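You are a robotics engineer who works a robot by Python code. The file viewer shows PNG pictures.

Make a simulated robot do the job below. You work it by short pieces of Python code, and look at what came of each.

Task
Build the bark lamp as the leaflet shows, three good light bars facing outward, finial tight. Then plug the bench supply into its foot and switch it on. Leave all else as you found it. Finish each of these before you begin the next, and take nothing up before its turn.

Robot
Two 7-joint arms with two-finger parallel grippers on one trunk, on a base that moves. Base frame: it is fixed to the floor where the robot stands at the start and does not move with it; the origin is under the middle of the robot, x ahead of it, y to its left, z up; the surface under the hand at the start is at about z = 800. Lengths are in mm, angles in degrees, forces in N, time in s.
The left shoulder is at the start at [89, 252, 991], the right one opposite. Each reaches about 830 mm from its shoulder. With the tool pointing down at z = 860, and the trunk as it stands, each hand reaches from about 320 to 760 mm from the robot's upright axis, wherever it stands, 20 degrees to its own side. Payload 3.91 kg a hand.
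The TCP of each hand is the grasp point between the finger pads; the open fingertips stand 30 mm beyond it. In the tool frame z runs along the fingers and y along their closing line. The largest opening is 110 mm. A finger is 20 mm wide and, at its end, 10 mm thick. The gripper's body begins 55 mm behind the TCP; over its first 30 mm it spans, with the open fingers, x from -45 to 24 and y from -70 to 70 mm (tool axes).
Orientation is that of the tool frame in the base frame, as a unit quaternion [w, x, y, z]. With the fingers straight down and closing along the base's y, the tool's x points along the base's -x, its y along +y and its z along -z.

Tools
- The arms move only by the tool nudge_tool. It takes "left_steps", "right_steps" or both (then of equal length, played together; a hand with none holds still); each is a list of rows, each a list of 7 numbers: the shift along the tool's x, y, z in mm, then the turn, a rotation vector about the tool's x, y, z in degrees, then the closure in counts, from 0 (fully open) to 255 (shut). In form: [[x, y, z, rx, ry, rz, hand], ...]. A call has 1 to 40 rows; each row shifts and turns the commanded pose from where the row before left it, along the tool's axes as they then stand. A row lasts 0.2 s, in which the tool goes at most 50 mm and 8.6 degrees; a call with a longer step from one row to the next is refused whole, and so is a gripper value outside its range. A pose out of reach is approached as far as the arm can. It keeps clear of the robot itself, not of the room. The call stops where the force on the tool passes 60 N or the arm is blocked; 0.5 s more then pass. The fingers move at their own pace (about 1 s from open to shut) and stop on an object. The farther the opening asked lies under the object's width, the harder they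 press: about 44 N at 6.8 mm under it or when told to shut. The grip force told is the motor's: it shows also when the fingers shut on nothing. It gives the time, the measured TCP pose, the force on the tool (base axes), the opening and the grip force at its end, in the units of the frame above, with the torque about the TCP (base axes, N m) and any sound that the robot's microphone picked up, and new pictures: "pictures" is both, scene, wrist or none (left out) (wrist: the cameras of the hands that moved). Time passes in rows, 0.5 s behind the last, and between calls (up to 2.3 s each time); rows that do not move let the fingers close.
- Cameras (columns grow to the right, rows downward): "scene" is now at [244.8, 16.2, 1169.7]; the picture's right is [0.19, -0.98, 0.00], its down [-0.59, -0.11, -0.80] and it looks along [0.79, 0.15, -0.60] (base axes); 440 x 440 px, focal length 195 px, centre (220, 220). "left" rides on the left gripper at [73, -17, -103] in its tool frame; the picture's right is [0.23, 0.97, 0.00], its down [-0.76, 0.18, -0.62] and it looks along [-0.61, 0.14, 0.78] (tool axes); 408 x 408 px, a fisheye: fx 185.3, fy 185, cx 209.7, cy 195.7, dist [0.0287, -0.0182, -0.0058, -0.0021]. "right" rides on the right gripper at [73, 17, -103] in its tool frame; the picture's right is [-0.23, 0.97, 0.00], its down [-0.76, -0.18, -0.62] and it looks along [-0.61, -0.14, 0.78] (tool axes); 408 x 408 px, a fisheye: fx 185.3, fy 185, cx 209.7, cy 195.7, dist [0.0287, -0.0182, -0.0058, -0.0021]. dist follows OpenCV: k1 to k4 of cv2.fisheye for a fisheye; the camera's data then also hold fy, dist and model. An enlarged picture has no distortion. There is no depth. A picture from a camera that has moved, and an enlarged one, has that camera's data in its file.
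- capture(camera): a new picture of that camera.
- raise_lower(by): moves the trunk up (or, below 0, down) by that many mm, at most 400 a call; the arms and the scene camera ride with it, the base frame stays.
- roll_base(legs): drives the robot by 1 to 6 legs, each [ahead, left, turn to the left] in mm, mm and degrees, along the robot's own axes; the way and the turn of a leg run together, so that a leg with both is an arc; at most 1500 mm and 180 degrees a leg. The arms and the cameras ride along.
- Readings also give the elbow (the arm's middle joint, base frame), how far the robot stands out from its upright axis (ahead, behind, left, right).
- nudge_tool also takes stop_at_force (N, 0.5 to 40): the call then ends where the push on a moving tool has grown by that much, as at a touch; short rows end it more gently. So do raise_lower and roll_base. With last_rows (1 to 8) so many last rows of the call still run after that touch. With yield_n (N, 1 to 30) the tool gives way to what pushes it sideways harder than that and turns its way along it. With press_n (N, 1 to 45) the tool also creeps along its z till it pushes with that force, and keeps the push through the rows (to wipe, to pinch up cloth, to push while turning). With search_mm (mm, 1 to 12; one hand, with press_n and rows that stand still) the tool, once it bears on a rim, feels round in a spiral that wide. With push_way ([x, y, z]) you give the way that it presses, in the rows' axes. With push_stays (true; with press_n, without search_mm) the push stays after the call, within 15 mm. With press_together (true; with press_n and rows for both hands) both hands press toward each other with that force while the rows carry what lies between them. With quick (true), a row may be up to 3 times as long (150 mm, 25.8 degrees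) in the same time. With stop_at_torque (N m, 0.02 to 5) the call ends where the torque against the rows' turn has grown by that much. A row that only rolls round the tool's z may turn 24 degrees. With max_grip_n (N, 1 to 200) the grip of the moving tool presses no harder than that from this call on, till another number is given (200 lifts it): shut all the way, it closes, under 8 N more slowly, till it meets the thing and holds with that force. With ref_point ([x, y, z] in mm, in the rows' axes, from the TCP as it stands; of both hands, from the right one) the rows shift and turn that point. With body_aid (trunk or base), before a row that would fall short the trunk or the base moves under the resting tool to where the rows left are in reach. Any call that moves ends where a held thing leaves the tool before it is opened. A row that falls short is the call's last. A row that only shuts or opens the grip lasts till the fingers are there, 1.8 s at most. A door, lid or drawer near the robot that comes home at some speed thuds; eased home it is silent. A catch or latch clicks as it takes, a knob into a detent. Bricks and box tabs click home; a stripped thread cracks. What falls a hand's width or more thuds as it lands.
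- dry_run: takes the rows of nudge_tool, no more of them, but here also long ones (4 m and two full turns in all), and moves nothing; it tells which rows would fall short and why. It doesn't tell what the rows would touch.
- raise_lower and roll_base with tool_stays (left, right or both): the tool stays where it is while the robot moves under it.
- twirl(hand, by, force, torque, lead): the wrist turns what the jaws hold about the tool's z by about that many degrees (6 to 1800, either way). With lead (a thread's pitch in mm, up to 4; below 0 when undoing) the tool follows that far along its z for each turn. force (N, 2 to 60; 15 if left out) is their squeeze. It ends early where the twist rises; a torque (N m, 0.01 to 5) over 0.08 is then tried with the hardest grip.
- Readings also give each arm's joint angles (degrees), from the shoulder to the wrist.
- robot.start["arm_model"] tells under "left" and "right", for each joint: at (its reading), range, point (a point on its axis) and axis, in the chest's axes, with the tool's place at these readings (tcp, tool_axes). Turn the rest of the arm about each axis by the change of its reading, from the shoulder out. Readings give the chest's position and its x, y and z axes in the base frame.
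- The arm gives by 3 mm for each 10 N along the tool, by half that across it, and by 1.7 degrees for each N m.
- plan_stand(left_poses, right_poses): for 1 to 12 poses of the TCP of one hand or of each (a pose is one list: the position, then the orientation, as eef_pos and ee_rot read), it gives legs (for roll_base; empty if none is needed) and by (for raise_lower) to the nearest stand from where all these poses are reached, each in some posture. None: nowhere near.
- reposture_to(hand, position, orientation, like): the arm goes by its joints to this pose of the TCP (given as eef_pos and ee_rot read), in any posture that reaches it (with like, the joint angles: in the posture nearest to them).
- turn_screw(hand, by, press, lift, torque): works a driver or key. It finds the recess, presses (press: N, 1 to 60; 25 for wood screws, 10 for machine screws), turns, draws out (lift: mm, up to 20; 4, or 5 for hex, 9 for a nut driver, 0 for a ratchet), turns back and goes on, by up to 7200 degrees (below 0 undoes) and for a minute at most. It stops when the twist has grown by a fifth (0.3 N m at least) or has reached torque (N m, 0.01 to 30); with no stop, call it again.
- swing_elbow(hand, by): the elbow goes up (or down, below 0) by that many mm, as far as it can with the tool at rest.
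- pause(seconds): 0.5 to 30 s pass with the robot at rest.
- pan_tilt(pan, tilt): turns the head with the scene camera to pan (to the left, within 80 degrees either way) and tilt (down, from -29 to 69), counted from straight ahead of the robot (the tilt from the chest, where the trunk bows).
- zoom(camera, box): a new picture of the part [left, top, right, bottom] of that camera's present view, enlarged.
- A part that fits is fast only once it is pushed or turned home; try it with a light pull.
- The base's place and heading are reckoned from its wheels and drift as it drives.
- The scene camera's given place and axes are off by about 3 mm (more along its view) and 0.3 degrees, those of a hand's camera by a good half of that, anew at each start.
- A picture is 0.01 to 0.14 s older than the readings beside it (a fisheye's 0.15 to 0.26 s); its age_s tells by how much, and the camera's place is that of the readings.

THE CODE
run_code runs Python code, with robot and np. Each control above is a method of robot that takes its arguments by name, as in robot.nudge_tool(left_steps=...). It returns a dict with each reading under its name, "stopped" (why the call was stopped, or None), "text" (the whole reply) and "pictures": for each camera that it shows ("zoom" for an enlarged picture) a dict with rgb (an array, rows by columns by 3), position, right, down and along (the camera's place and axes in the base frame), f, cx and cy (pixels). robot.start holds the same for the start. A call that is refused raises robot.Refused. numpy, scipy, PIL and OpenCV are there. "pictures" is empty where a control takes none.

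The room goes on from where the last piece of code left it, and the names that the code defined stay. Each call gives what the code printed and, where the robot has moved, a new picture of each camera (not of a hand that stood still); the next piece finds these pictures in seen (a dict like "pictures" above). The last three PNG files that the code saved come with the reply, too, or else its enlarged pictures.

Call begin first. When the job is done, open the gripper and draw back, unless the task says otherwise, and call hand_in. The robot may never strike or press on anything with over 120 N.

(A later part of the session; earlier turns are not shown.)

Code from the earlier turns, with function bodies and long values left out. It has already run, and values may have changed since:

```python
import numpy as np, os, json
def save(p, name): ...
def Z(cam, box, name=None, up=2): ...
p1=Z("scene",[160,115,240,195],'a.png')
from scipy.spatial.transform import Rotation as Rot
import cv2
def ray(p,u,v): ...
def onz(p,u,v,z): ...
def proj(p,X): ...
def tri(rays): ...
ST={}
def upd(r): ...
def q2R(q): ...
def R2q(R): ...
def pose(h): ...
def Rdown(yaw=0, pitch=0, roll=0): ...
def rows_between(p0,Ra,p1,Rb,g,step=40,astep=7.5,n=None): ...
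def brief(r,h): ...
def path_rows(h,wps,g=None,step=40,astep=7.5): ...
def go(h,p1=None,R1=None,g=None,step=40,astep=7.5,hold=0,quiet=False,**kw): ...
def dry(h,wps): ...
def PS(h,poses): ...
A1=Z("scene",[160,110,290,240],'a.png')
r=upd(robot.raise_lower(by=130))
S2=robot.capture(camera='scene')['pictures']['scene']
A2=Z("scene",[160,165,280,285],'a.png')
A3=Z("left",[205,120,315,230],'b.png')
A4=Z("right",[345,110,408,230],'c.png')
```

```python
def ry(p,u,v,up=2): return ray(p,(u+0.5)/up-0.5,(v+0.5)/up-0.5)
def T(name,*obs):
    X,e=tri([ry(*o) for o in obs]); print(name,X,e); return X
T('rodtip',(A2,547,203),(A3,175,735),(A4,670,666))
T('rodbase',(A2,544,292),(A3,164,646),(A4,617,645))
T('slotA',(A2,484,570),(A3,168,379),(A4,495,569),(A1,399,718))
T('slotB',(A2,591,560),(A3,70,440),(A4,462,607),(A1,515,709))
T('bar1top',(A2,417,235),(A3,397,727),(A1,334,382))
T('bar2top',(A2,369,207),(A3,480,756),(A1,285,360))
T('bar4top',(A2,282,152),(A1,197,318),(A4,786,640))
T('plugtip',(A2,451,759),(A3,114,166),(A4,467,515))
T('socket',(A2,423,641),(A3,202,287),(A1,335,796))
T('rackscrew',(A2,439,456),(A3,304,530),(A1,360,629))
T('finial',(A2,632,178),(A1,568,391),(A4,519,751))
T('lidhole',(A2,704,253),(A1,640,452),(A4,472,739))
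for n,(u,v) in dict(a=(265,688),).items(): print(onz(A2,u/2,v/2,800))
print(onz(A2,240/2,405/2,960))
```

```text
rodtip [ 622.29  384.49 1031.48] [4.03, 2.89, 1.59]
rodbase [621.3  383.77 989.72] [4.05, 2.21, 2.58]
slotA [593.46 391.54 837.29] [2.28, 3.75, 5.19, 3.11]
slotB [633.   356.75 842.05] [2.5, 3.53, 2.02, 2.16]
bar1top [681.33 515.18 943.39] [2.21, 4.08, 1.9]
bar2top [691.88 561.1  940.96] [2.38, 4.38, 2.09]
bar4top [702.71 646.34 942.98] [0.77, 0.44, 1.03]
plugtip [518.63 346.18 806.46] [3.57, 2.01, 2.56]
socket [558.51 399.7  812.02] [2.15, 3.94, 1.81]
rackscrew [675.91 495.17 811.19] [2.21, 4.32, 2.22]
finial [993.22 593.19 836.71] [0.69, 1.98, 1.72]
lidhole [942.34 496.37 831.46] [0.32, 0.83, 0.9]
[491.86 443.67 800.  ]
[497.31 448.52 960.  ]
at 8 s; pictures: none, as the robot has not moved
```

```python
from scipy.optimize import least_squares
AM=robot.start['arm_model']
def rodr(a,t):
    K=np.array([[0,-a[2],a[1]],[a[2],0,-a[0]],[-a[1],a[0],0]]);return np.eye(3)+np.sin(t)*K+(1-np.cos(t))*K@K
def fk_chest(h,q):
    m=AM[h]; R=np.eye(3); t=np.zeros(3); pts=[]
    for i in range(7):
        a=np.array(m['axis'][i]);a=a/np.linalg.norm(a);p=np.array(m['point'][i])
        pts.append(R@p+t)
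        Ri=rodr(a,np.radians(q[i]-m['at'][i])); ti=p-Ri@p
        t=R@ti+t; R=R@Ri
    return R@np.array(m['tcp'])+t, R@np.array(m['tool_axes']).T, np.array(pts)
def chest_now(): return np.array(ST['chest position']), np.array(ST['chest axes']).T
def fk(h,q,ch=None):
    c,C=ch or chest_now(); p,R,pts=fk_chest(h,q); return C@p+c, C@R, pts@C.T+c
for h in('left','right'):
    p,R,pts=fk(h,ST[h+'_joint angles']); print(p,ST[h+'_eef_pos'],R.round(2),pts,ST[h+'_elbow'])
# walls
for u,v in [(5,380),(200,305),(400,238),(630,158),(760,215),(875,272)]: print('wall',onz(A2,u/2,v/2,800))
for u,v in [(3,570),(120,730),(230,875)]: print('edge',onz(A2,u/2,v/2,800))
G1=Z("scene",[140,30,280,170],'a.png')
print(G1['position'],G1['along'])
```

```text
[ 431.05  288.56 1196.74] [430.2, 289.6, 1196.2] [[-1. -0. -0.]
 [-0.  1. -0.]
 [ 0. -0. -1.]] [[  68.85  181.6  1114.6 ]
 [  68.85  251.6  1114.6 ]
 [  92.55  317.4  1185.87]
 [ 173.6   456.26 1357.1 ]
 [ 264.06  413.98 1381.53]
 [ 431.14  288.75 1386.78]
 [ 431.1   288.69 1331.75]] [174.7, 457.9, 1358.1]
[ 419.77 -107.09 1195.88] [418.7, -107.0, 1194.6] [[-1.    0.   -0.01]
 [ 0.    1.    0.  ]
 [ 0.01  0.   -1.  ]] [[  68.85 -182.4  1114.6 ]
 [  68.85 -252.4  1114.6 ]
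 [ 152.03 -295.83 1148.6 ]
 [ 353.59 -371.93 1242.28]
 [ 392.61 -293.71 1296.35]
 [ 420.72 -107.09 1385.88]
 [ 420.49 -107.12 1330.86]] [355.3, -373.8, 1242.7]
wall [560.83 760.43 800.  ]
wall [702.12 739.47 800.  ]
wall [862.43 703.45 800.  ]
wall [1086.25  657.41  800.  ]
wall [1070.56  525.88  800.  ]
wall [1049.84  419.45  800.  ]
edge [456.93 608.86 800.  ]
edge [429.17 473.99 800.  ]
edge [410.33 375.84 800.  ]
[ 188.4   58.9 1303.6] [ 0.61  0.55 -0.57]
at 8 s; pictures: a.png
```

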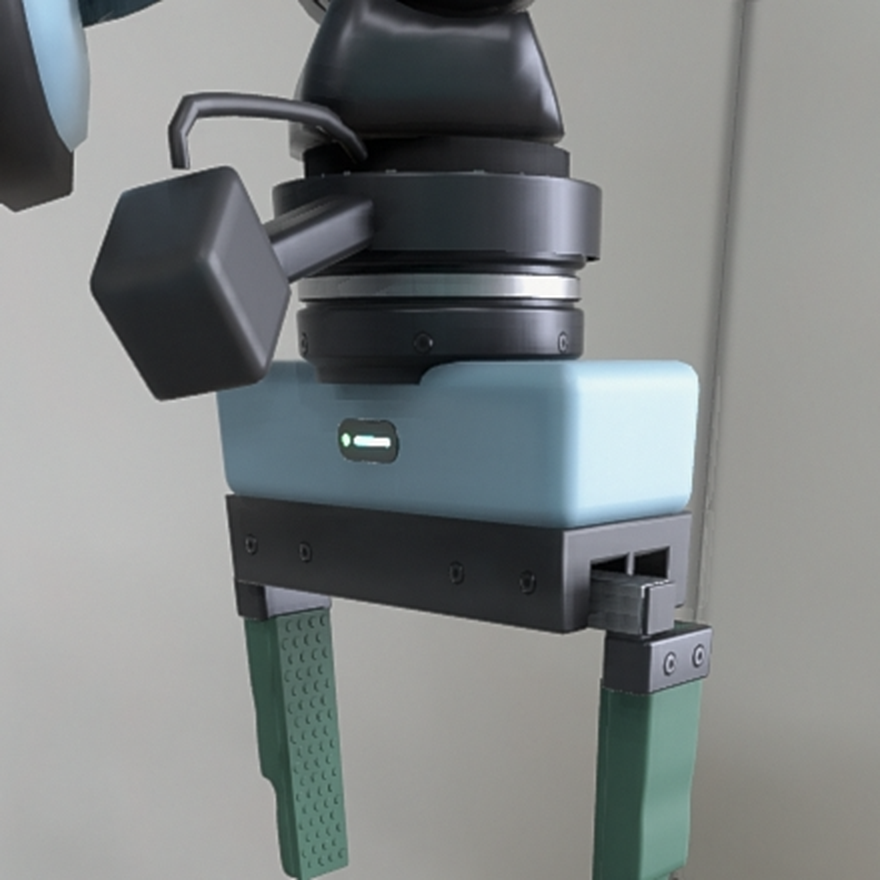

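```python
import time
def chest_for(x,y,hd,up):
    # up: raise relative to start
    cx=72.8+(51.3-72.8)*up/130; cz=1003.4+(1124.2-1003.4)*up/130; pit=36.2+(28.7-36.2)*up/130
    Rz=Rot.from_euler('z',hd,degrees=True)
    return np.array([x,y,0])+Rz.apply([cx,0,cz]), (Rz*Rot.from_euler('y',pit,degrees=True)).as_matrix()
def jac(h,q):
    m=AM[h]; R=np.eye(3); t=np.zeros(3); P=[];A=[]
    for i in range(7):
        a=np.array(m['axis'][i]);a=a/np.linalg.norm(a);p=np.array(m['point'][i])
        P.append(R@p+t);A.append(R@a)
        Ri=rodr(a,np.radians(q[i]-m['at'][i])); ti=p-Ri@p
        t=R@ti+t; R=R@Ri
    tcp=R@np.array(m['tcp'])+t; P=np.array(P);A=np.array(A)
    J=np.vstack([np.cross(A,tcp-P).T,A.T*200])
    return tcp,R@np.array(m['tool_axes']).T,J,P
def ik(h,p,R,ch,q0,it=60,center=0.3):
    c,C=ch; pt=C.T@(np.array(p,float)-c); Rt=C.T@R.as_matrix()
    rg=np.array(AM[h]['range']); mid=rg.mean(1); half=(rg[:,1]-rg[:,0])/2
    q=np.array(q0,float)
    for k in range(it):
        tcp,Rc,J,P=jac(h,q)
        e=np.r_[pt-tcp,200*cv2.Rodrigues(Rt@Rc.T)[0].ravel()]
        n=np.linalg.norm(e)
        if n>100: e=e*100/n
        Jp=J.T@np.linalg.inv(J@J.T+np.eye(6)*100)
        mg=np.minimum(q-rg[:,0],rg[:,1]-q)
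        g=-np.sign(q-mid)*np.exp(-mg/15)*(center if k<it-10 else 0)
        q=np.clip(q+np.degrees(Jp@e+(np.eye(7)-Jp@J)@g),rg[:,0],rg[:,1])
    tcp,Rc,J,P=jac(h,q)
    err=np.linalg.norm(np.r_[pt-tcp,200*cv2.Rodrigues(Rt@Rc.T)[0].ravel()])
    return q,err,np.minimum(q-rg[:,0],rg[:,1]-q).min(),C@P[3]+c
def ik_all(h,p,R,ch,n=12,seed=0):
    rs=np.random.RandomState(seed); rg=np.array(AM[h]['range']); out=[]
    for i in range(n):
        q0=rg[:,0]+(rg[:,1]-rg[:,0])*(0.1+0.8*rs.rand(7))
        s=ik(h,p,R,ch,q0)
        if s[1]<2 and not any(np.abs(s[0]-o[0]).max()<20 for o in out): out.append(s)
    return sorted(out,key=lambda s:-s[2])
def walld(P): return (739.5-0.2*(P[0]-702)-P[1])*0.98
t0=time.time()
for stand in [(60,130,-11,130),(100,200,-25,130),(60,130,-11,260)]:
    ch=chest_for(*stand); print('STAND',stand)
    for nm,p,yw in [('b1',(681,515,950),-11),('b4',(703,646,950),-11),('b1r',(681,515,950),169),('A',(594,390,980),-11),('B',(631,356,980),109),('Br',(631,356,980),-71),('C',(641,405,980),-131),('Cr',(641,405,980),49)]:
        for s in ik_all('left',p,Rdown(yw),ch,8)[:2]: print(nm,s[0].round(0),'mg %.0f'%s[2],s[3].round(0),'wall %.0f'%walld(s[3]))
print(time.time()-t0)
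```

```text
STAND (60, 130, -11, 130)
b1 [-27. 120.  43.  80. 109. -77.  12.] mg 27 [ 392.  604. 1200.] wall 193
b1 [ 129.  -10.  100.   80. -101.  -84.  -69.] mg 13 [ 493.  272. 1167.] wall 499
b4 [125.  14.  95.  54. -98. -88. -67.] mg 27 [ 505.  409. 1145.] wall 362
b4 [-32. 121.  39.  54. 117. -79. -15.] mg 26 [ 401.  601. 1185.] wall 195
b1r [-23. 123.  35.  80. -66.  73.  10.] mg 24 [ 393.  597. 1216.] wall 200
b1r [125.  66. -95.  80. -88.  91.  14.] mg 24 [ 391.  620. 1131.] wall 179
A [-18. 122.  44. 109. 108. -77.  39.] mg 25 [ 379.  603. 1231.] wall 197
A [ 130.   66.  -94.  109.  -84.   94. -137.] mg 21 [ 389.  620. 1144.] wall 179
B [-26. 129.  50. 100. -70.  77. -21.] mg 18 [ 414.  567. 1231.] wall 225
B [-22. 131.  44. 100. 113. -73. 157.] mg 15 [ 412.  559. 1248.] wall 234
Br [-27. 128.  52. 100. 109. -78. -21.] mg 19 [ 415.  569. 1225.] wall 223
Br [-20. 132.  42. 100. -65.  72. 157.] mg 15 [ 411.  556. 1254.] wall 237
C [-24. 125.  47.  97. 109. -78. -89.] mg 22 [ 398.  588. 1225.] wall 208
C [-22. 125.  45.  97. -69.  77.  91.] mg 22 [ 398.  585. 1231.] wall 211
Cr [-22. 125.  45.  97. -70.  77. -89.] mg 22 [ 398.  586. 1230.] wall 210
Cr [129.  62. -94.  97. -85.  94. -85.] mg 21 [ 406.  604. 1144.] wall 191
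STAND (100, 200, -25, 130)
b1 [ 101.   92.  -68.  107.  -88.   94. -150.] mg 21 [ 429.  692. 1119.] wall 100
b1 [  3.  87.  32. 107.  90. -97.  30.] mg 18 [ 431.  692. 1104.] wall 100
b4 [ 130.   13.   95.   89. -101.  -82.  -86.] mg 33 [ 595.  359. 1175.] wall 394
b4 [ -20.   82.   59.   89.   84. -100.    6.] mg 15 [ 404.  704. 1089.] wall 93
b1r [  83.   92.  -51.  107.   92.  -93. -150.] mg 22 [ 429.  692. 1123.] wall 100
b1r [106.  92. -73. 107. -88.  94.  30.] mg 21 [ 429.  692. 1119.] wall 100
A [ 16. 110.  14. 129. 105. -78.  56.] mg 15 [ 450.  657. 1225.] wall 130
A [ 121.   83.  -81.  129.  -83.   98. -120.] mg 15 [ 468.  668. 1122.] wall 116
B [ -5. 114.  33. 121. -74.  78.  -3.] mg 23 [ 489.  624. 1227.] wall 155
B [  9. 134.   8. 121. 122. -57. 166.] mg 6 [ 467.  566. 1326.] wall 216
Br [ -4. 115.  32. 121. 107. -77.  -4.] mg 23 [ 488.  623. 1230.] wall 156
Br [  9. 136.   7. 121. -57.  55. 165.] mg 7 [ 465.  560. 1332.] wall 222
C [  6. 107.  24. 119. 104. -82. -71.] mg 25 [ 464.  655. 1205.] wall 129
C [ 11. 112.  16. 119. -73.  77. 108.] mg 25 [ 460.  648. 1231.] wall 138
Cr [ 12. 114.  13. 119. 108. -75. 107.] mg 25 [ 459.  644. 1240.] wall 141
Cr [  6. 108.  23. 119. -76.  82. -71.] mg 25 [ 463.  655. 1207.] wall 130
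STAND (60, 130, -11, 260)
b1 [ 83.  58. -63.  72.  76. -88.  10.] mg 27 [ 384.  598. 1158.] wall 201
b1 [ 97.  -8.  85.  72. 104.  88. 117.] mg 15 [ 471.  290. 1158.] wall 486
b4 [ 98.  18.  86.  40. -76. -86. -59.] mg 29 [ 475.  440. 1171.] wall 338
b4 [ 96.  18.  81.  40. 110.  88. 122.] mg 27 [ 473.  442. 1162.] wall 337
b1r [105.  60. -98.  72. -89.  76.  11.] mg 39 [ 394.  601. 1212.] wall 196
b1r [  89.   60.  -73.   72. -100.   85.   11.] mg 30 [ 386.  601. 1173.] wall 198
A [ 108.   63.  -97.  103.  -94.   80. -139.] mg 33 [ 385.  611. 1223.] wall 188
A [ 93.  62. -78. 103.  81. -88.  40.] mg 27 [ 379.  611. 1186.] wall 189
B [101.  54. -87.  94. -97.  85. -20.] mg 30 [ 415.  575. 1199.] wall 218
B [ 93.  54. -76.  94.  79. -90. 159.] mg 13 [ 412.  573. 1176.] wall 220
Br [-47. 134.  45.  94. 105. -61. -22.] mg 13 [ 430.  544. 1310.] wall 245
Br [  91.   53.  -73.   94. -102.   91.  159.] mg 13 [ 411.  572. 1169.] wall 221
C [ 98.  58. -83.  91.  83. -86. -88.] mg 29 [ 398.  594. 1196.] wall 202
C [ 97.  58. -81.  91. -98.  87.  92.] mg 28 [ 398.  594. 1192.] wall 202
Cr [ 97.  58. -82.  91. -97.  86. -88.] mg 29 [ 398.  594. 1194.] wall 202
Cr [ 93.  58. -76.  91.  81. -89.  92.] mg 26 [ 397.  593. 1182.] wall 203
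8.25964069366455
at 8 s; pictures: none, as the robot has not moved
```

```python
T('spindle top',(A2,115,111),(A1,13,252),(p1,137,88))
r=upd(robot.roll_base(legs=[[60,130,0],[0,0,-11]])); print(r['text'])
r=upd(robot.pan_tilt(pan=40,tilt=35)); S3=r['pictures']['scene']
for n,X in dict(rod=(622,384,1031),b1=(681,515,943),b4=(703,646,943)).items(): print(n,proj(S3,X))
```

```text
spindle top [603.59 664.57 994.59] [0.25, 0.23, 0.02]
t: 10.5
left_eef_pos: [536.4, 334.6, 1197.4]
left_ee_rot: [0.001, 0.095, 0.996, -0.001]
left_wrist_force: [0.1, 1.1, 0.4]
left_torque: [0.0, -0.01, 0.03]
left_width: 110.0
left_gripper_force: 0.0
left_joint angles: [10.4, 138.8, 40.2, 100.7, 137.1, -91.4, 36.9]
left_elbow: [316.3, 548.6, 1357.7]
right_eef_pos: [450.4, -51.3, 1195.2]
right_ee_rot: [-0.002, 0.095, 0.995, 0.0]
right_wrist_force: [0.7, -0.5, -0.7]
right_torque: [-0.04, -0.01, -0.01]
right_width: 110.0
right_gripper_force: 0.1
right_joint angles: [140.9, 25.8, -69.6, 97.6, -63.4, 115.4, -98.3]
right_elbow: [333.3, -301.5, 1242.0]
trunk travel left (down, up): [-379.0, 135.0]
robot x, y, heading: [59.1, 132.5, -10.7]
stands out: [482.0, 298.0, 539.0, 443.0]
chest position: [109.2, 122.8, 1123.6]
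chest axes: [[0.8614, -0.1671, -0.4796], [0.1902, 0.9817, -0.0006], [0.471, -0.0907, 0.8775]]
head pan, tilt: [41.9, 35.0]
rod [210.28 210.77]
b1 [186.86 214.63]
b4 [161.95 202.3 ]
at 12 s; pictures: scene, right, left
```

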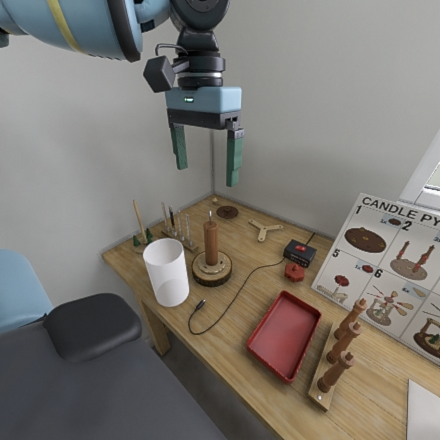

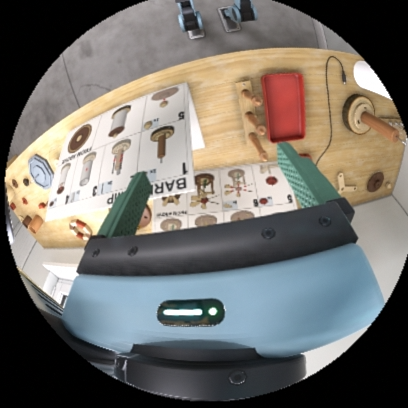

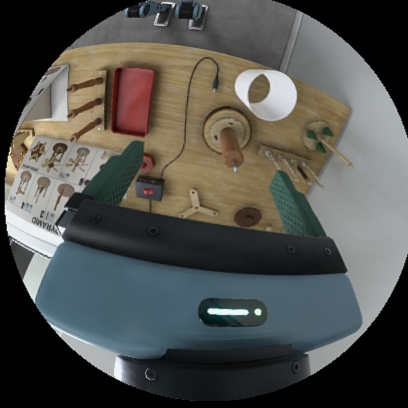

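```python
B1=Z("scene",[140,190,215,265],'a.png')
dry('left',[([640,540,1110],Rdown(-11,15))])
r=go('left',[640,540,1110],Rdown(-11,15),pictures='wrist'); print(ST['left_joint angles'])
L=r['pictures']['left']
for n,X in dict(rod=(622,384,1031),b1=(681,515,943),b4=(703,646,943),b1b=(681,515,820),b4b=(703,646,820)).items(): print(n,proj(L,X))
```

```text
every row is in reach
left t 13.5 pos [ 639.4  540.2 1111.8] z [ 0.25 -0.05 -0.97] yaw -11.2 F [0.8, -0.4, 0.2] T [0.01, 0.0, 0.0] w 110.0 g 0.0 elb [305.4, 649.2, 1237.1] stopped: None
[7.9, 112.7, 31.7, 91.2, 108.3, -84.0, 12.7]
rod [ 76.24 117.43]
b1 [197.67 117.67]
b4 [279.34 136.62]
b1b [204.15  89.43]
b4b [266.   104.32]
at 14 s; pictures: scene, left, a.png
```

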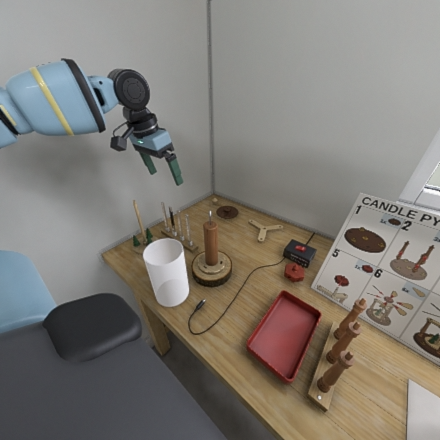

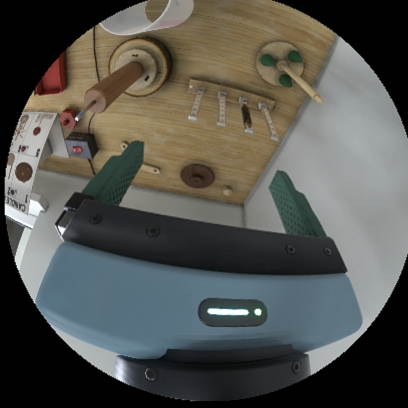

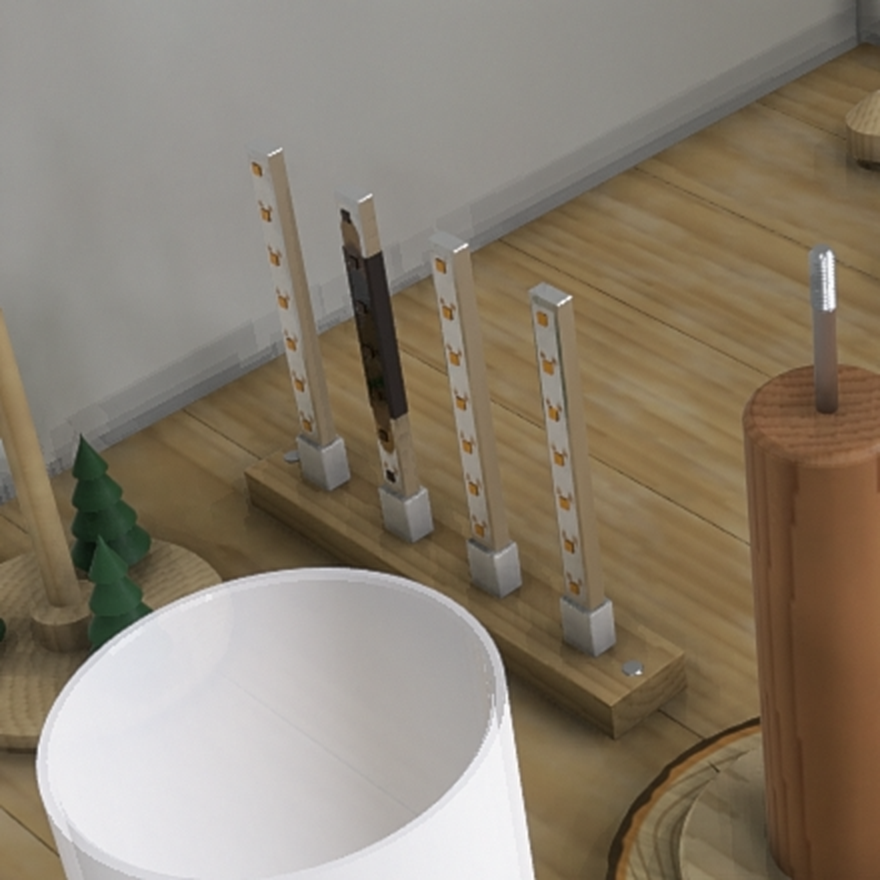

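```python
def campose(h):
    p,R=pose(h); return p,R
def ZP(cam,X,half,name=None,up=2,pic=None):
    pic=pic or robot.capture(camera=cam)['pictures'][cam]
    u,v=proj(pic,X); W=pic['rgb'].shape[1]
    u=np.clip(u,half,W-half);v=np.clip(v,half,W-half)
    return Z(cam,[int(round(u-half)),int(round(v-half)),int(round(u+half)),int(round(v+half))],name,up)
C1=ZP('left',(686,538,890),28,'a.png',pic=L);C2=ZP('left',(700,625,890),28,'b.png',pic=L);C3=ZP('left',(620,383,840),25,'c.png',pic=L)
print(C1['f'],C2['f'],C3['f'])
```

```text
1035.4 989.9 644.3
at 14 s; pictures: a.png, b.png, c.png
```

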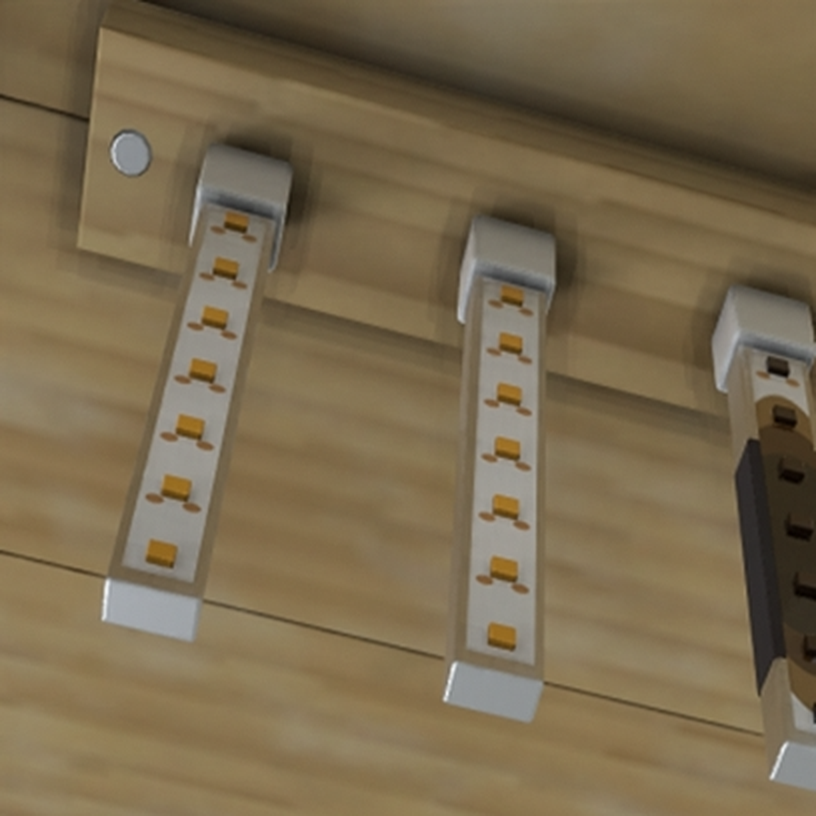

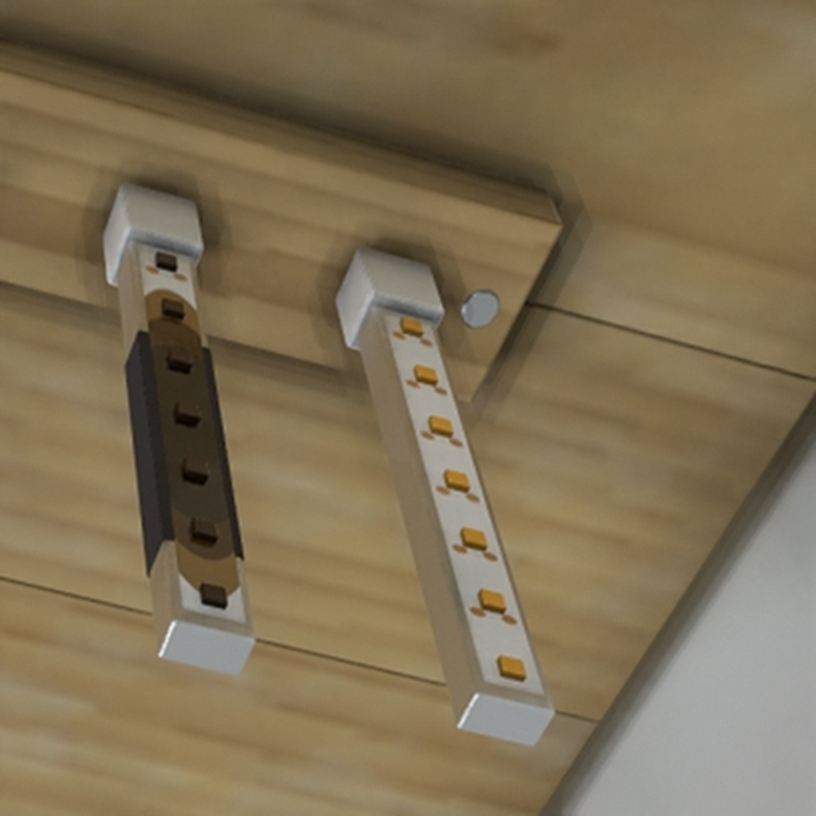

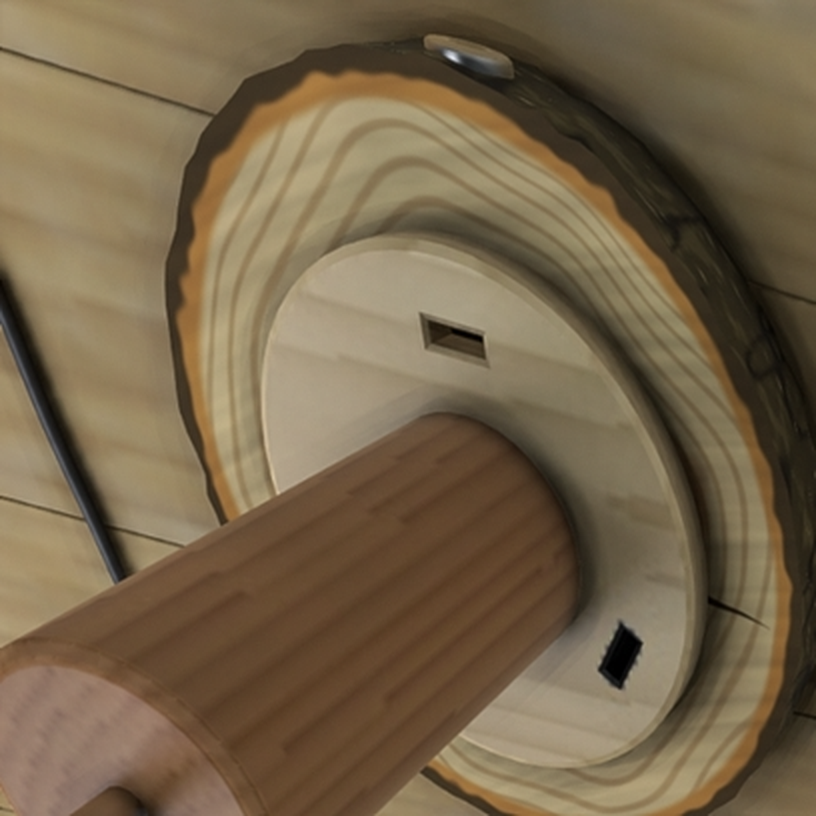

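```python
def ZH(h,X,half,name=None,up=2,pic=None):
    p=ZP(h,X,half,name,up,pic); p['tp'],p['tR']=pose(h); return p
for c in (C1,C2,C3): c['tp'],c['tR']=pose('left')
r=go('left',[620,400,1105],Rdown(-11,-5),pictures='wrist'); print(ST['left_joint angles'])
L=r['pictures']['left']
D1=ZH('left',(620,383,840),25,'a.png',pic=L);D2=ZH('left',(686,538,890),30,'b.png',pic=L);D3=ZH('left',(622,384,1010),25,'c.png',pic=L)
```

```text
left t 14.9 pos [ 621.8  400.4 1104.3] z [-0.09  0.02 -1.  ] yaw -10.7 F [-0.2, 0.3, 0.2] T [0.03, -0.01, -0.02] w 110.0 g 0.0 elb [376.0, 559.6, 1303.5] stopped: None
[-6.1, 134.7, 37.4, 89.1, 127.6, -89.3, 24.9]
at 15 s; pictures: scene, left, a.png, b.png, c.png
```

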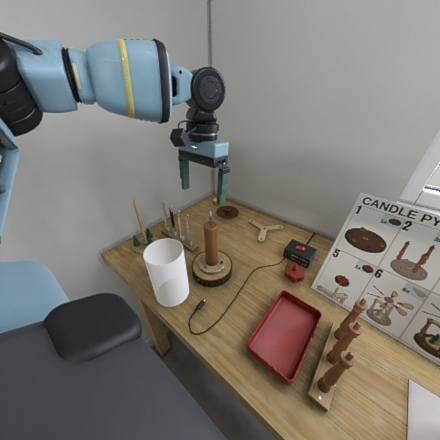

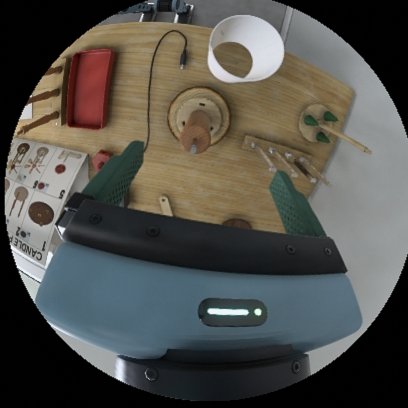

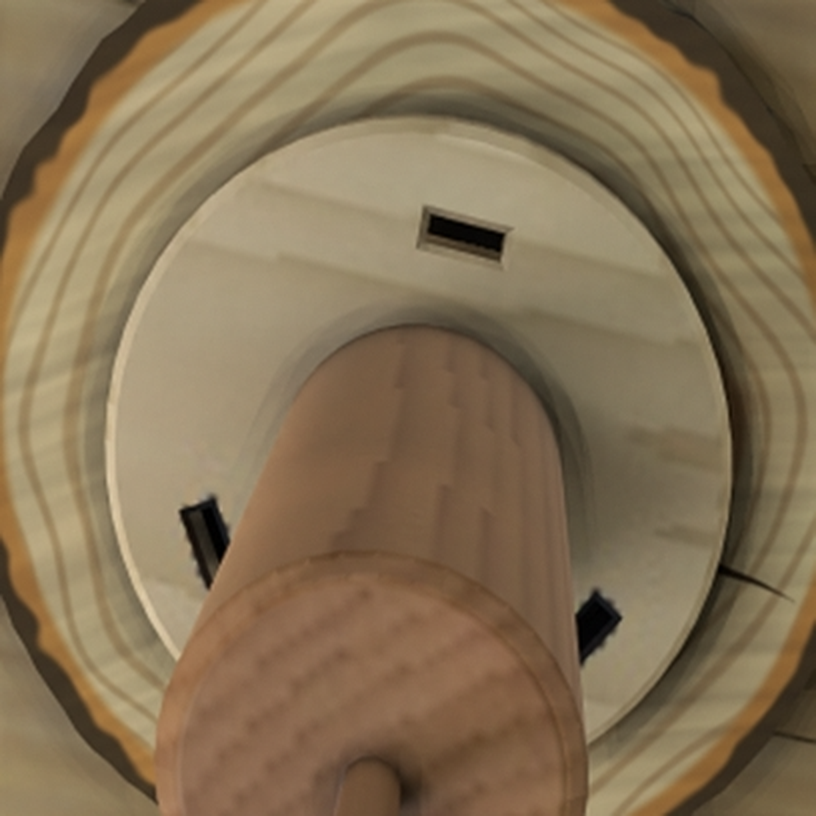

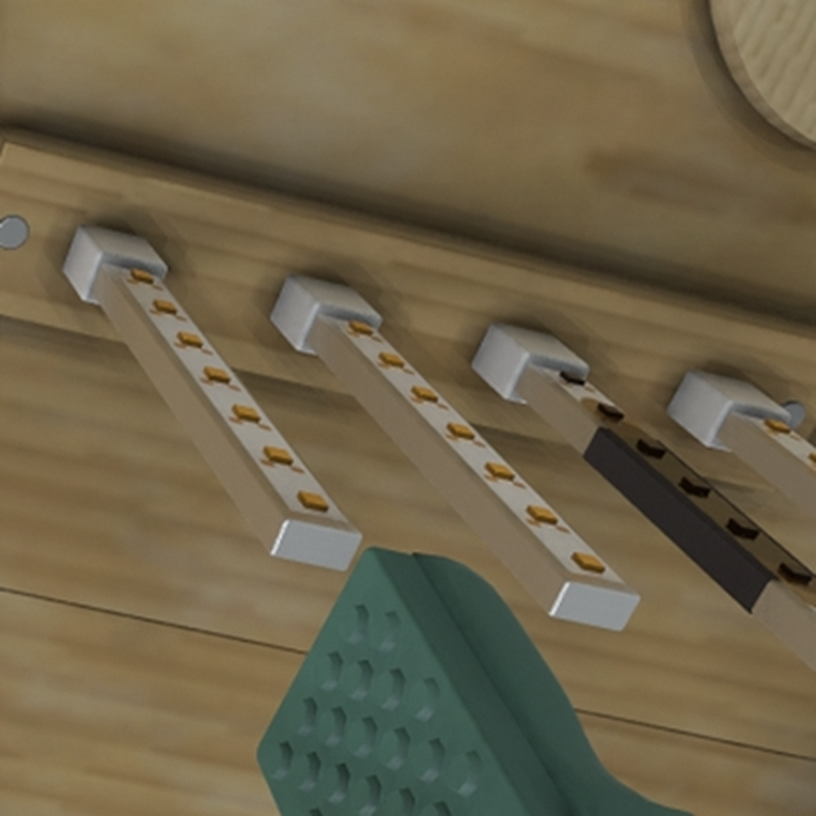

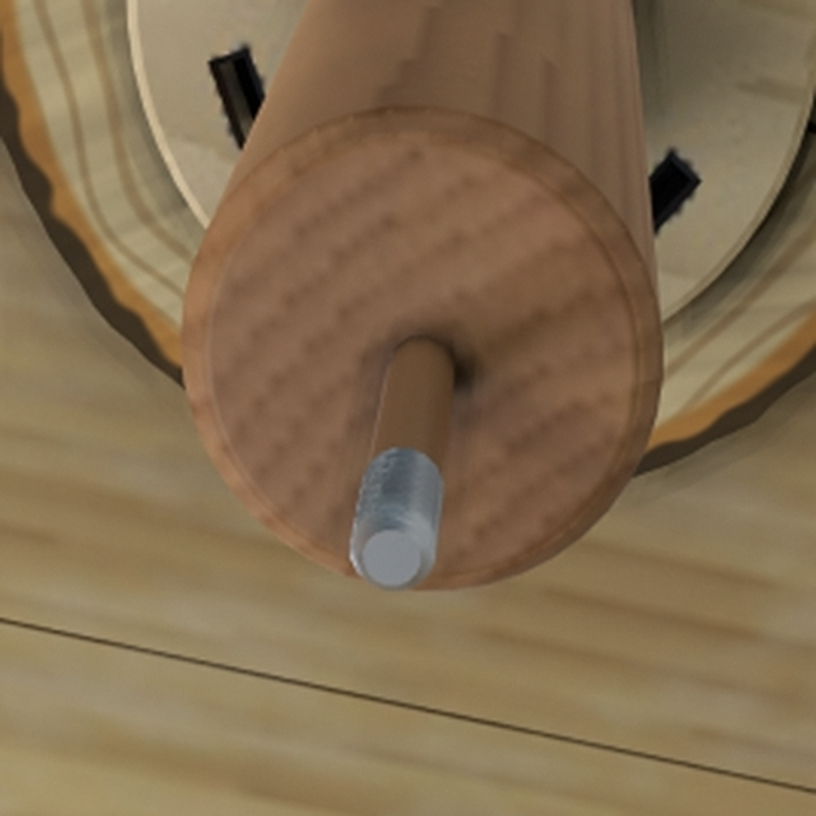

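```python
dry('left',[([640,420,1105],Rdown(-71,0)),([650,420,1105],Rdown(-131,0))])
r=go('left',[650,420,1105],Rdown(-131,0),hold=2,pictures='wrist'); print(ST['left_joint angles'])
L=r['pictures']['left']
E1=ZH('left',(620,383,840),25,'a.png',pic=L);E2=ZH('left',(686,538,900),30,'b.png',pic=L);E3=ZH('left',(622,384,1010),25,'c.png',pic=L)
```

```text
every row is in reach
left t 18.8 pos [ 650.9  419.2 1104.3] z [ 0.01 -0.   -1.  ] yaw -131.2 F [0.8, 0.3, 0.2] T [0.0, -0.03, 0.03] w 110.0 g 0.1 elb [385.0, 580.9, 1260.0] stopped: None
[-15.6, 127.5, 52.9, 85.7, 115.6, -93.5, -95.0]
at 19 s; pictures: scene, left, a.png, b.png, c.png
```

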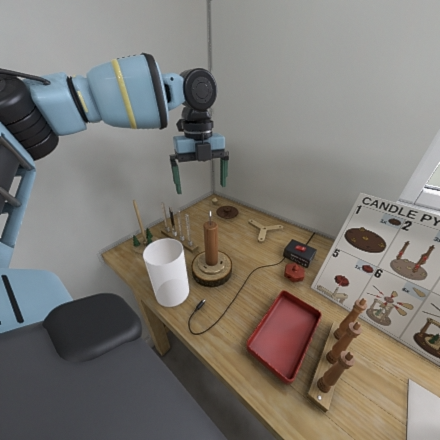

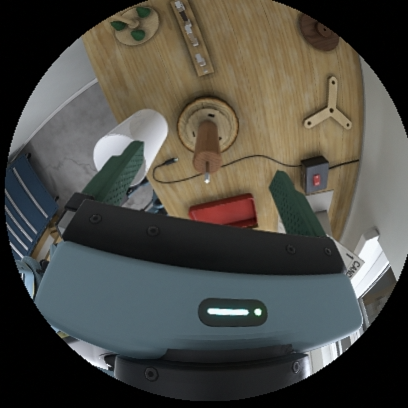

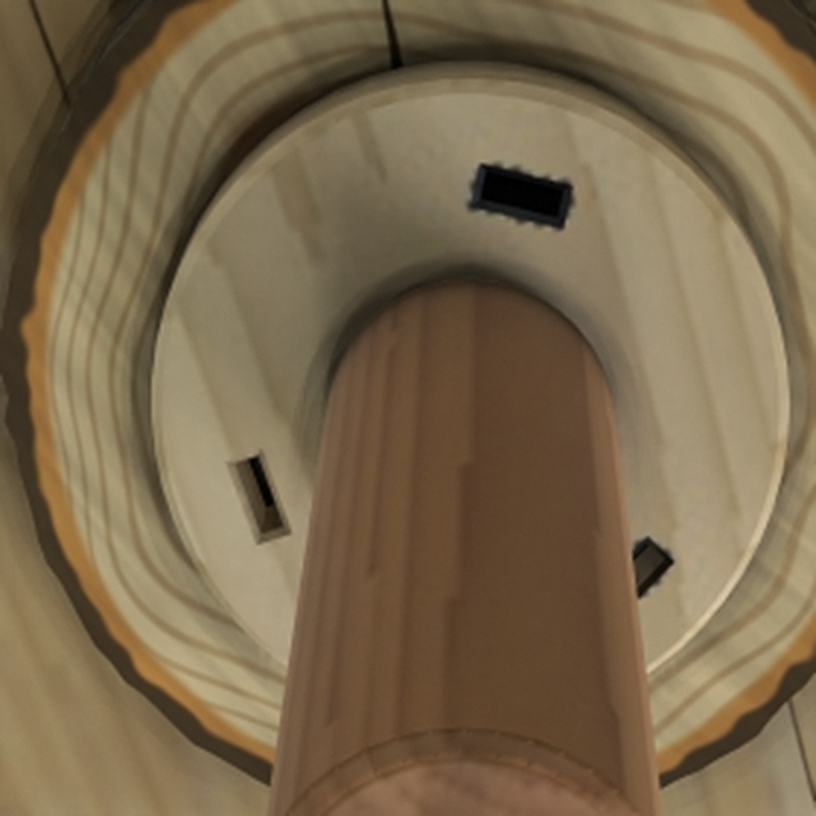

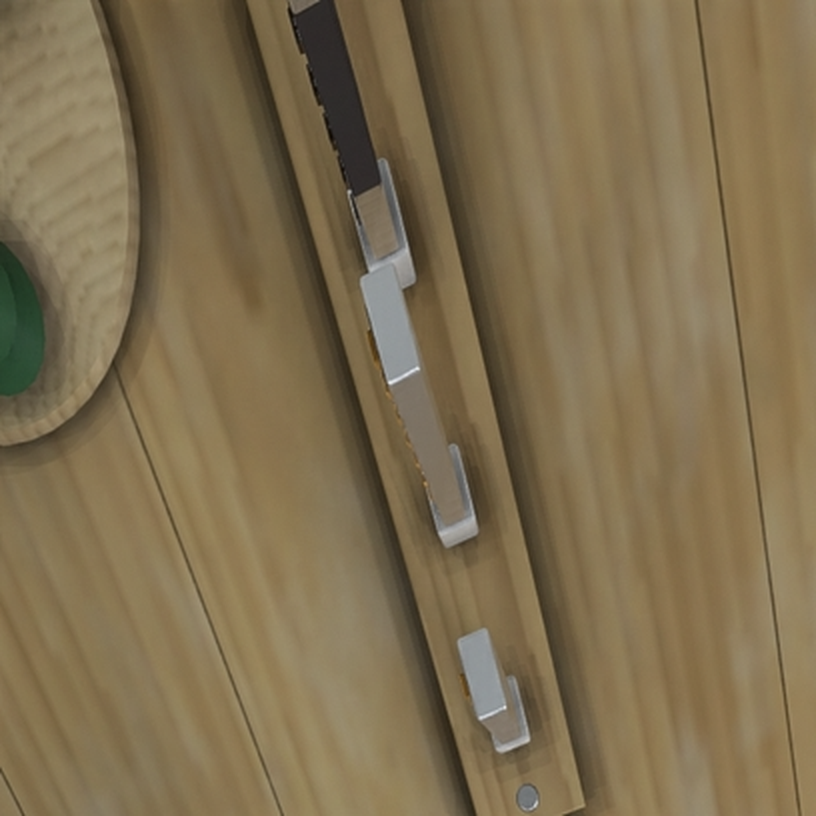

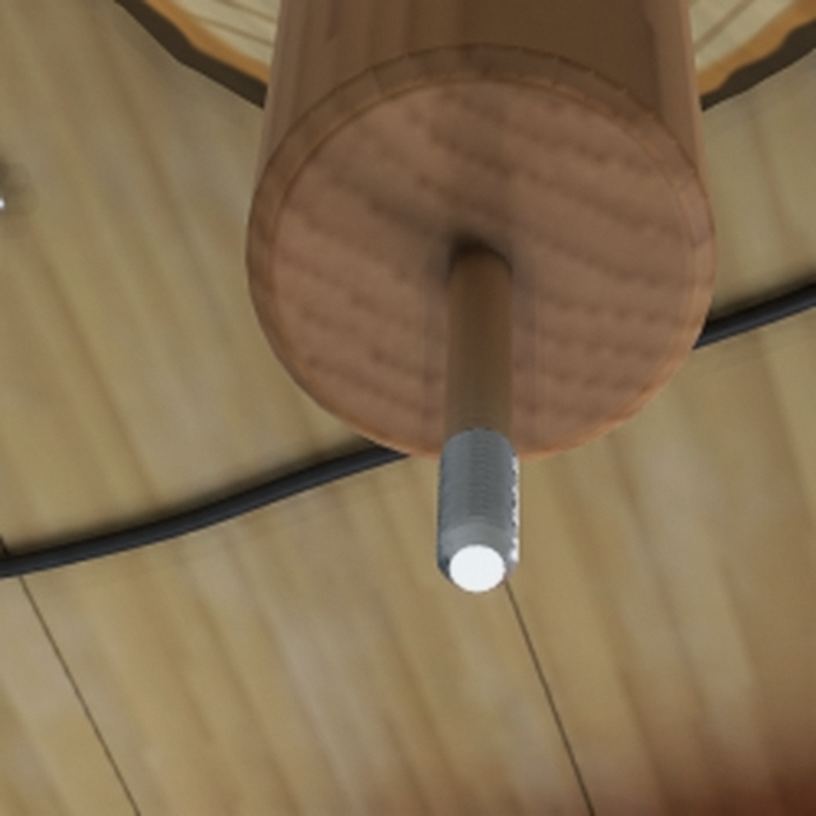

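```python
dry('left',[([640,420,1105],Rdown(-60,0)),([640,400,1105],Rdown(10,0)),([635,390,1100],Rdown(90,0))])
go('left',[640,400,1105],Rdown(-11,0),quiet=True)
r=go('left',[635,390,1100],Rdown(90,0),hold=2,pictures='wrist'); print(ST['left_joint angles'])
L=r['pictures']['left']
F1=ZH('left',(620,383,840),25,'a.png',pic=L);F2=ZH('left',(690,570,900),30,'b.png',pic=L);F3=ZH('left',(622,384,1010),25,'c.png',pic=L)
```

```text
every row is in reach
left t 25.9 pos [ 635.   391.1 1098.7] z [ 0.  0. -1.] yaw 89.8 F [0.4, -0.5, -0.4] T [-0.02, 0.03, 0.0] w 110.0 g 0.0 elb [368.5, 547.2, 1315.1] stopped: None
[-4.3, 136.5, 33.7, 90.7, 127.8, -82.0, 125.2]
at 26 s; pictures: scene, left, a.png, b.png, c.png
```

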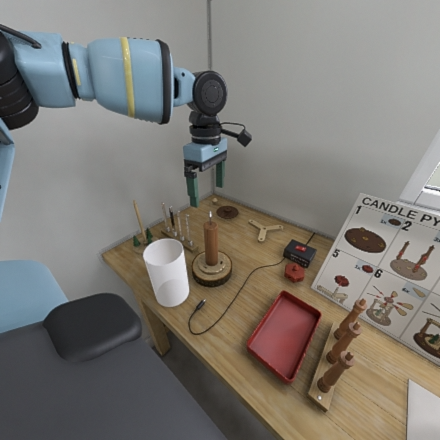

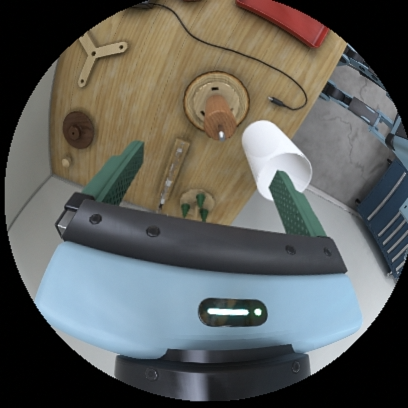

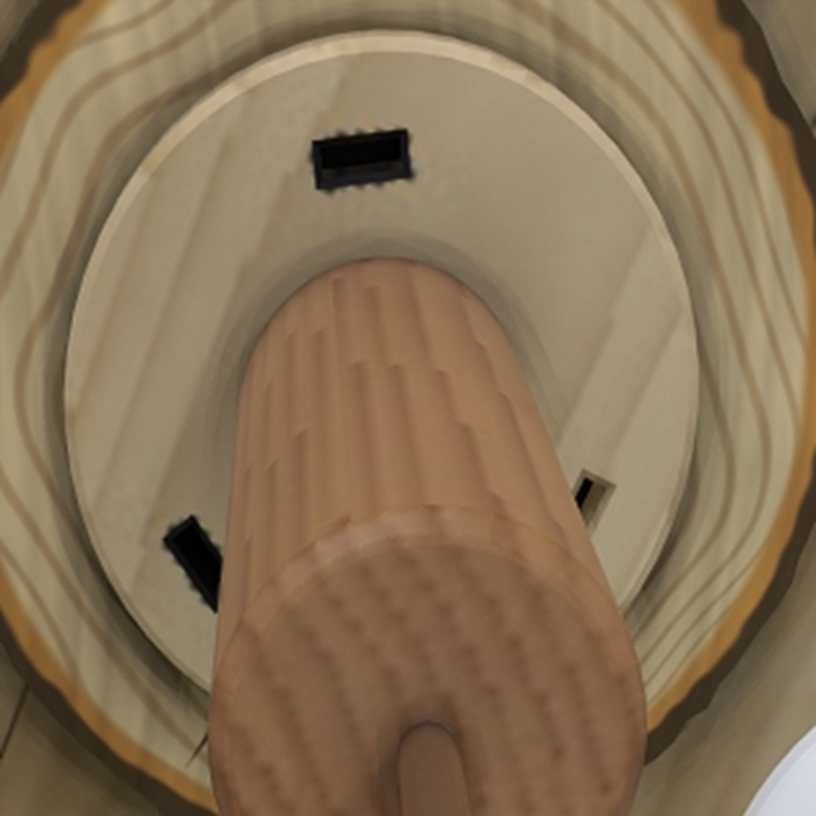

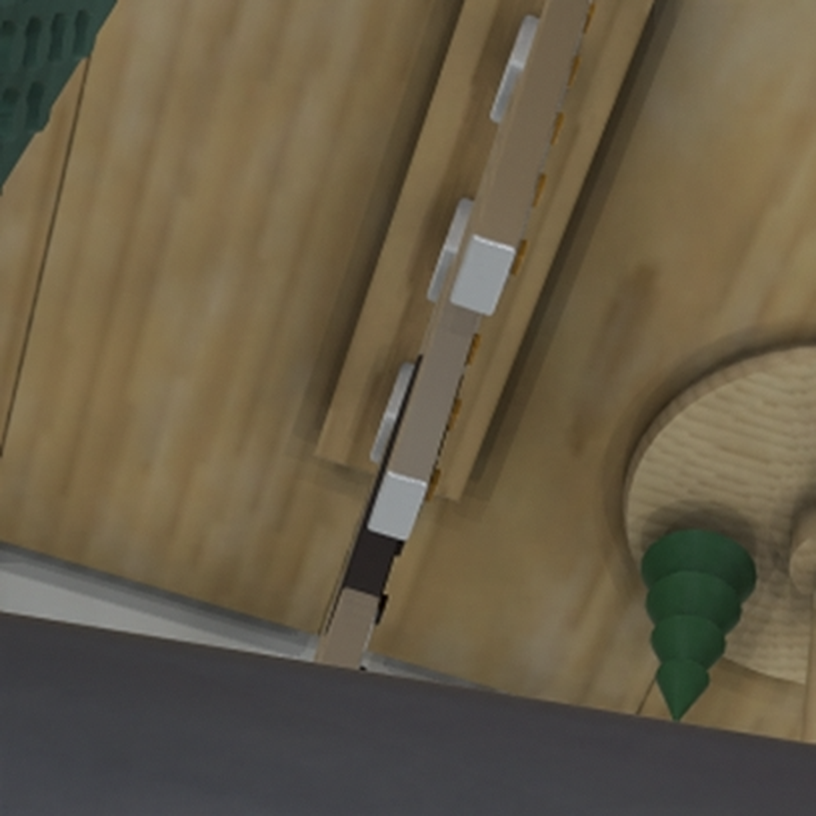

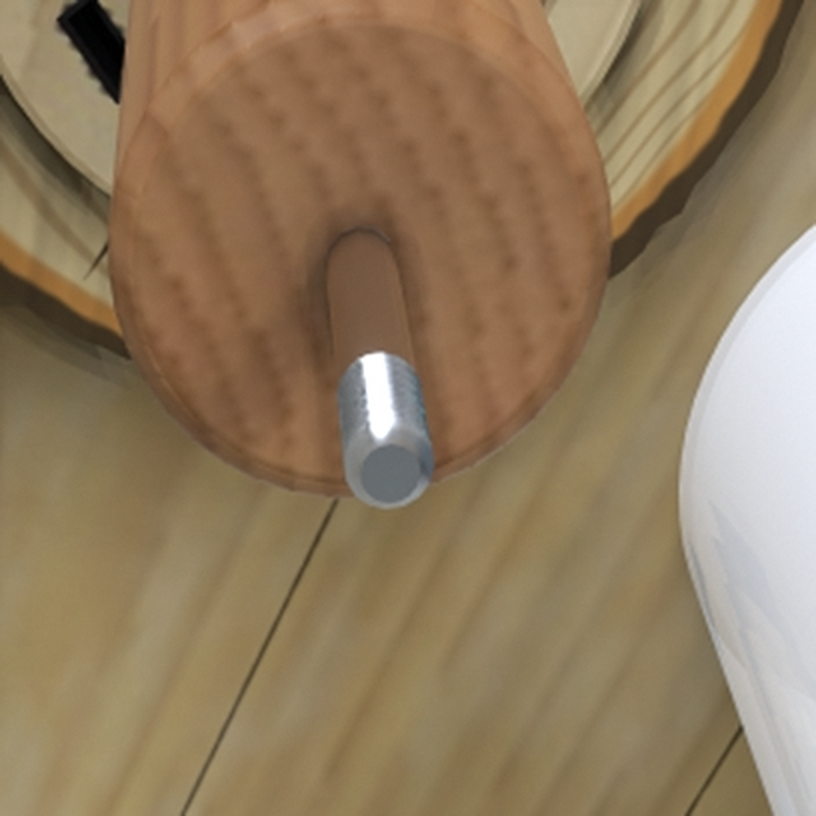

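```python
def camR(p): 
    M=np.array([p['right'],p['down'],p['along']],float).T
    U,_,Vt=np.linalg.svd(M); return U@Vt
def corrected(p,m,e=np.zeros(6)):
    R=camR(p); q=dict(p)
    q['position']=np.array(p['position'],float)+R@m[:3]+e[:3]
    R2=Rot.from_rotvec(np.radians(e[3:])).as_matrix()@R@Rot.from_rotvec(np.radians(m[3:])).as_matrix()
    q['right'],q['down'],q['along']=R2.T
    return q
def bundle(obs,m0=np.zeros(6),msig=(2,0.25),esig=(0.4,0.07),pix=1.0,verbose=True):
    names=list(obs); keys=[]
    def key(p): return tuple(np.round(p['position'],1))
    for n in names:
        for o in obs[n]:
            if key(o[0]) not in keys: keys.append(key(o[0]))
    X0=[tri([ry(*o) for o in obs[n]])[0] for n in names]
    x0=np.r_[m0,np.zeros(6*len(keys)),np.ravel(X0)]
    def res(x):
        m=x[:6];E=x[6:6+6*len(keys)].reshape(-1,6);X=x[6+6*len(keys):].reshape(-1,3);out=[]
        for i,n in enumerate(names):
            for (p,u,v) in obs[n]:
                q=corrected(p,m,E[keys.index(key(p))]); out+=list((proj(q,X[i])-[(u+.5)/2-.5,(v+.5)/2-.5])/pix)
        return np.r_[out,(m-m0)/np.repeat(msig,3),(E/np.repeat(esig,3)).ravel()]
    s=least_squares(res,x0); x=s.x
    X=x[6+6*len(keys):].reshape(-1,3)
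    if verbose:
        print('mount',x[:6],'cost',s.cost); print(x[6:6+6*len(keys)].reshape(-1,6))
        sd=np.sqrt(np.diag(np.linalg.inv(s.jac.T@s.jac))); print('sd',sd[:6],sd[-3:])
        for n,xx in zip(names,X): print(n,xx)
    return x[:6],dict(zip(names,X)),dict(zip(keys,x[6:6+6*len(keys)].reshape(-1,6)))
OBS={'A':[(C3,455,339),(D1,464.5,237),(E1,259,498)],
'C':[(C3,621,656),(E1,522,195)],
'rod':[(D3,391,558),(E3,477,568),(F3,391,474)],
'b1':[(C1,151,609),(D2,316.5,544.5),(E2,482,673),(F2,483,275)],
'b2':[(C1,494,691),(D2,595,606),(E2,391,323),(F2,397.5,505.5)],
's1':[(C1,130,153),(D2,11,232),(E2,527,797)],
'crack':[(C3,769,628),(D1,795,600),(F1,188,762)],
}
MT,PT,EE=bundle(OBS)
print(C1['position'],D1['position'],E1['position'],F1['position'], C1['right'].tolist())
```

```text
mount [-0.84  2.46  1.01  0.19 -0.16 -0.08] cost 6.129823187590745
[[-0.14  0.05  0.28 -0.02  0.04 -0.01]
 [ 0.01  0.01 -0.48 -0.02 -0.01 -0.02]
 [ 0.01 -0.11  0.07 -0.01 -0.03  0.  ]
 [ 0.12  0.05  0.12  0.03  0.    0.02]]
sd [0.44 1.14 1.36 0.12 0.14 0.18] [0.41 0.41 2.95]
A [595.11 386.79 843.7 ]
C [645.84 404.54 844.01]
rod [ 625.88  381.6  1033.33]
b1 [680.35 506.72 949.44]
b2 [688.78 549.73 949.31]
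s1 [676.88 488.06 817.77]
crack [642.35 436.6  832.19]
[ 542.5  543.1 1191.2] [ 556.8  393.6 1214.1] [ 685.3  486.1 1207.4] [ 651.7  317.8 1202.1] [-0.0248, 0.9982, -0.0547]
at 26 s; pictures: none, as the robot has not moved
```

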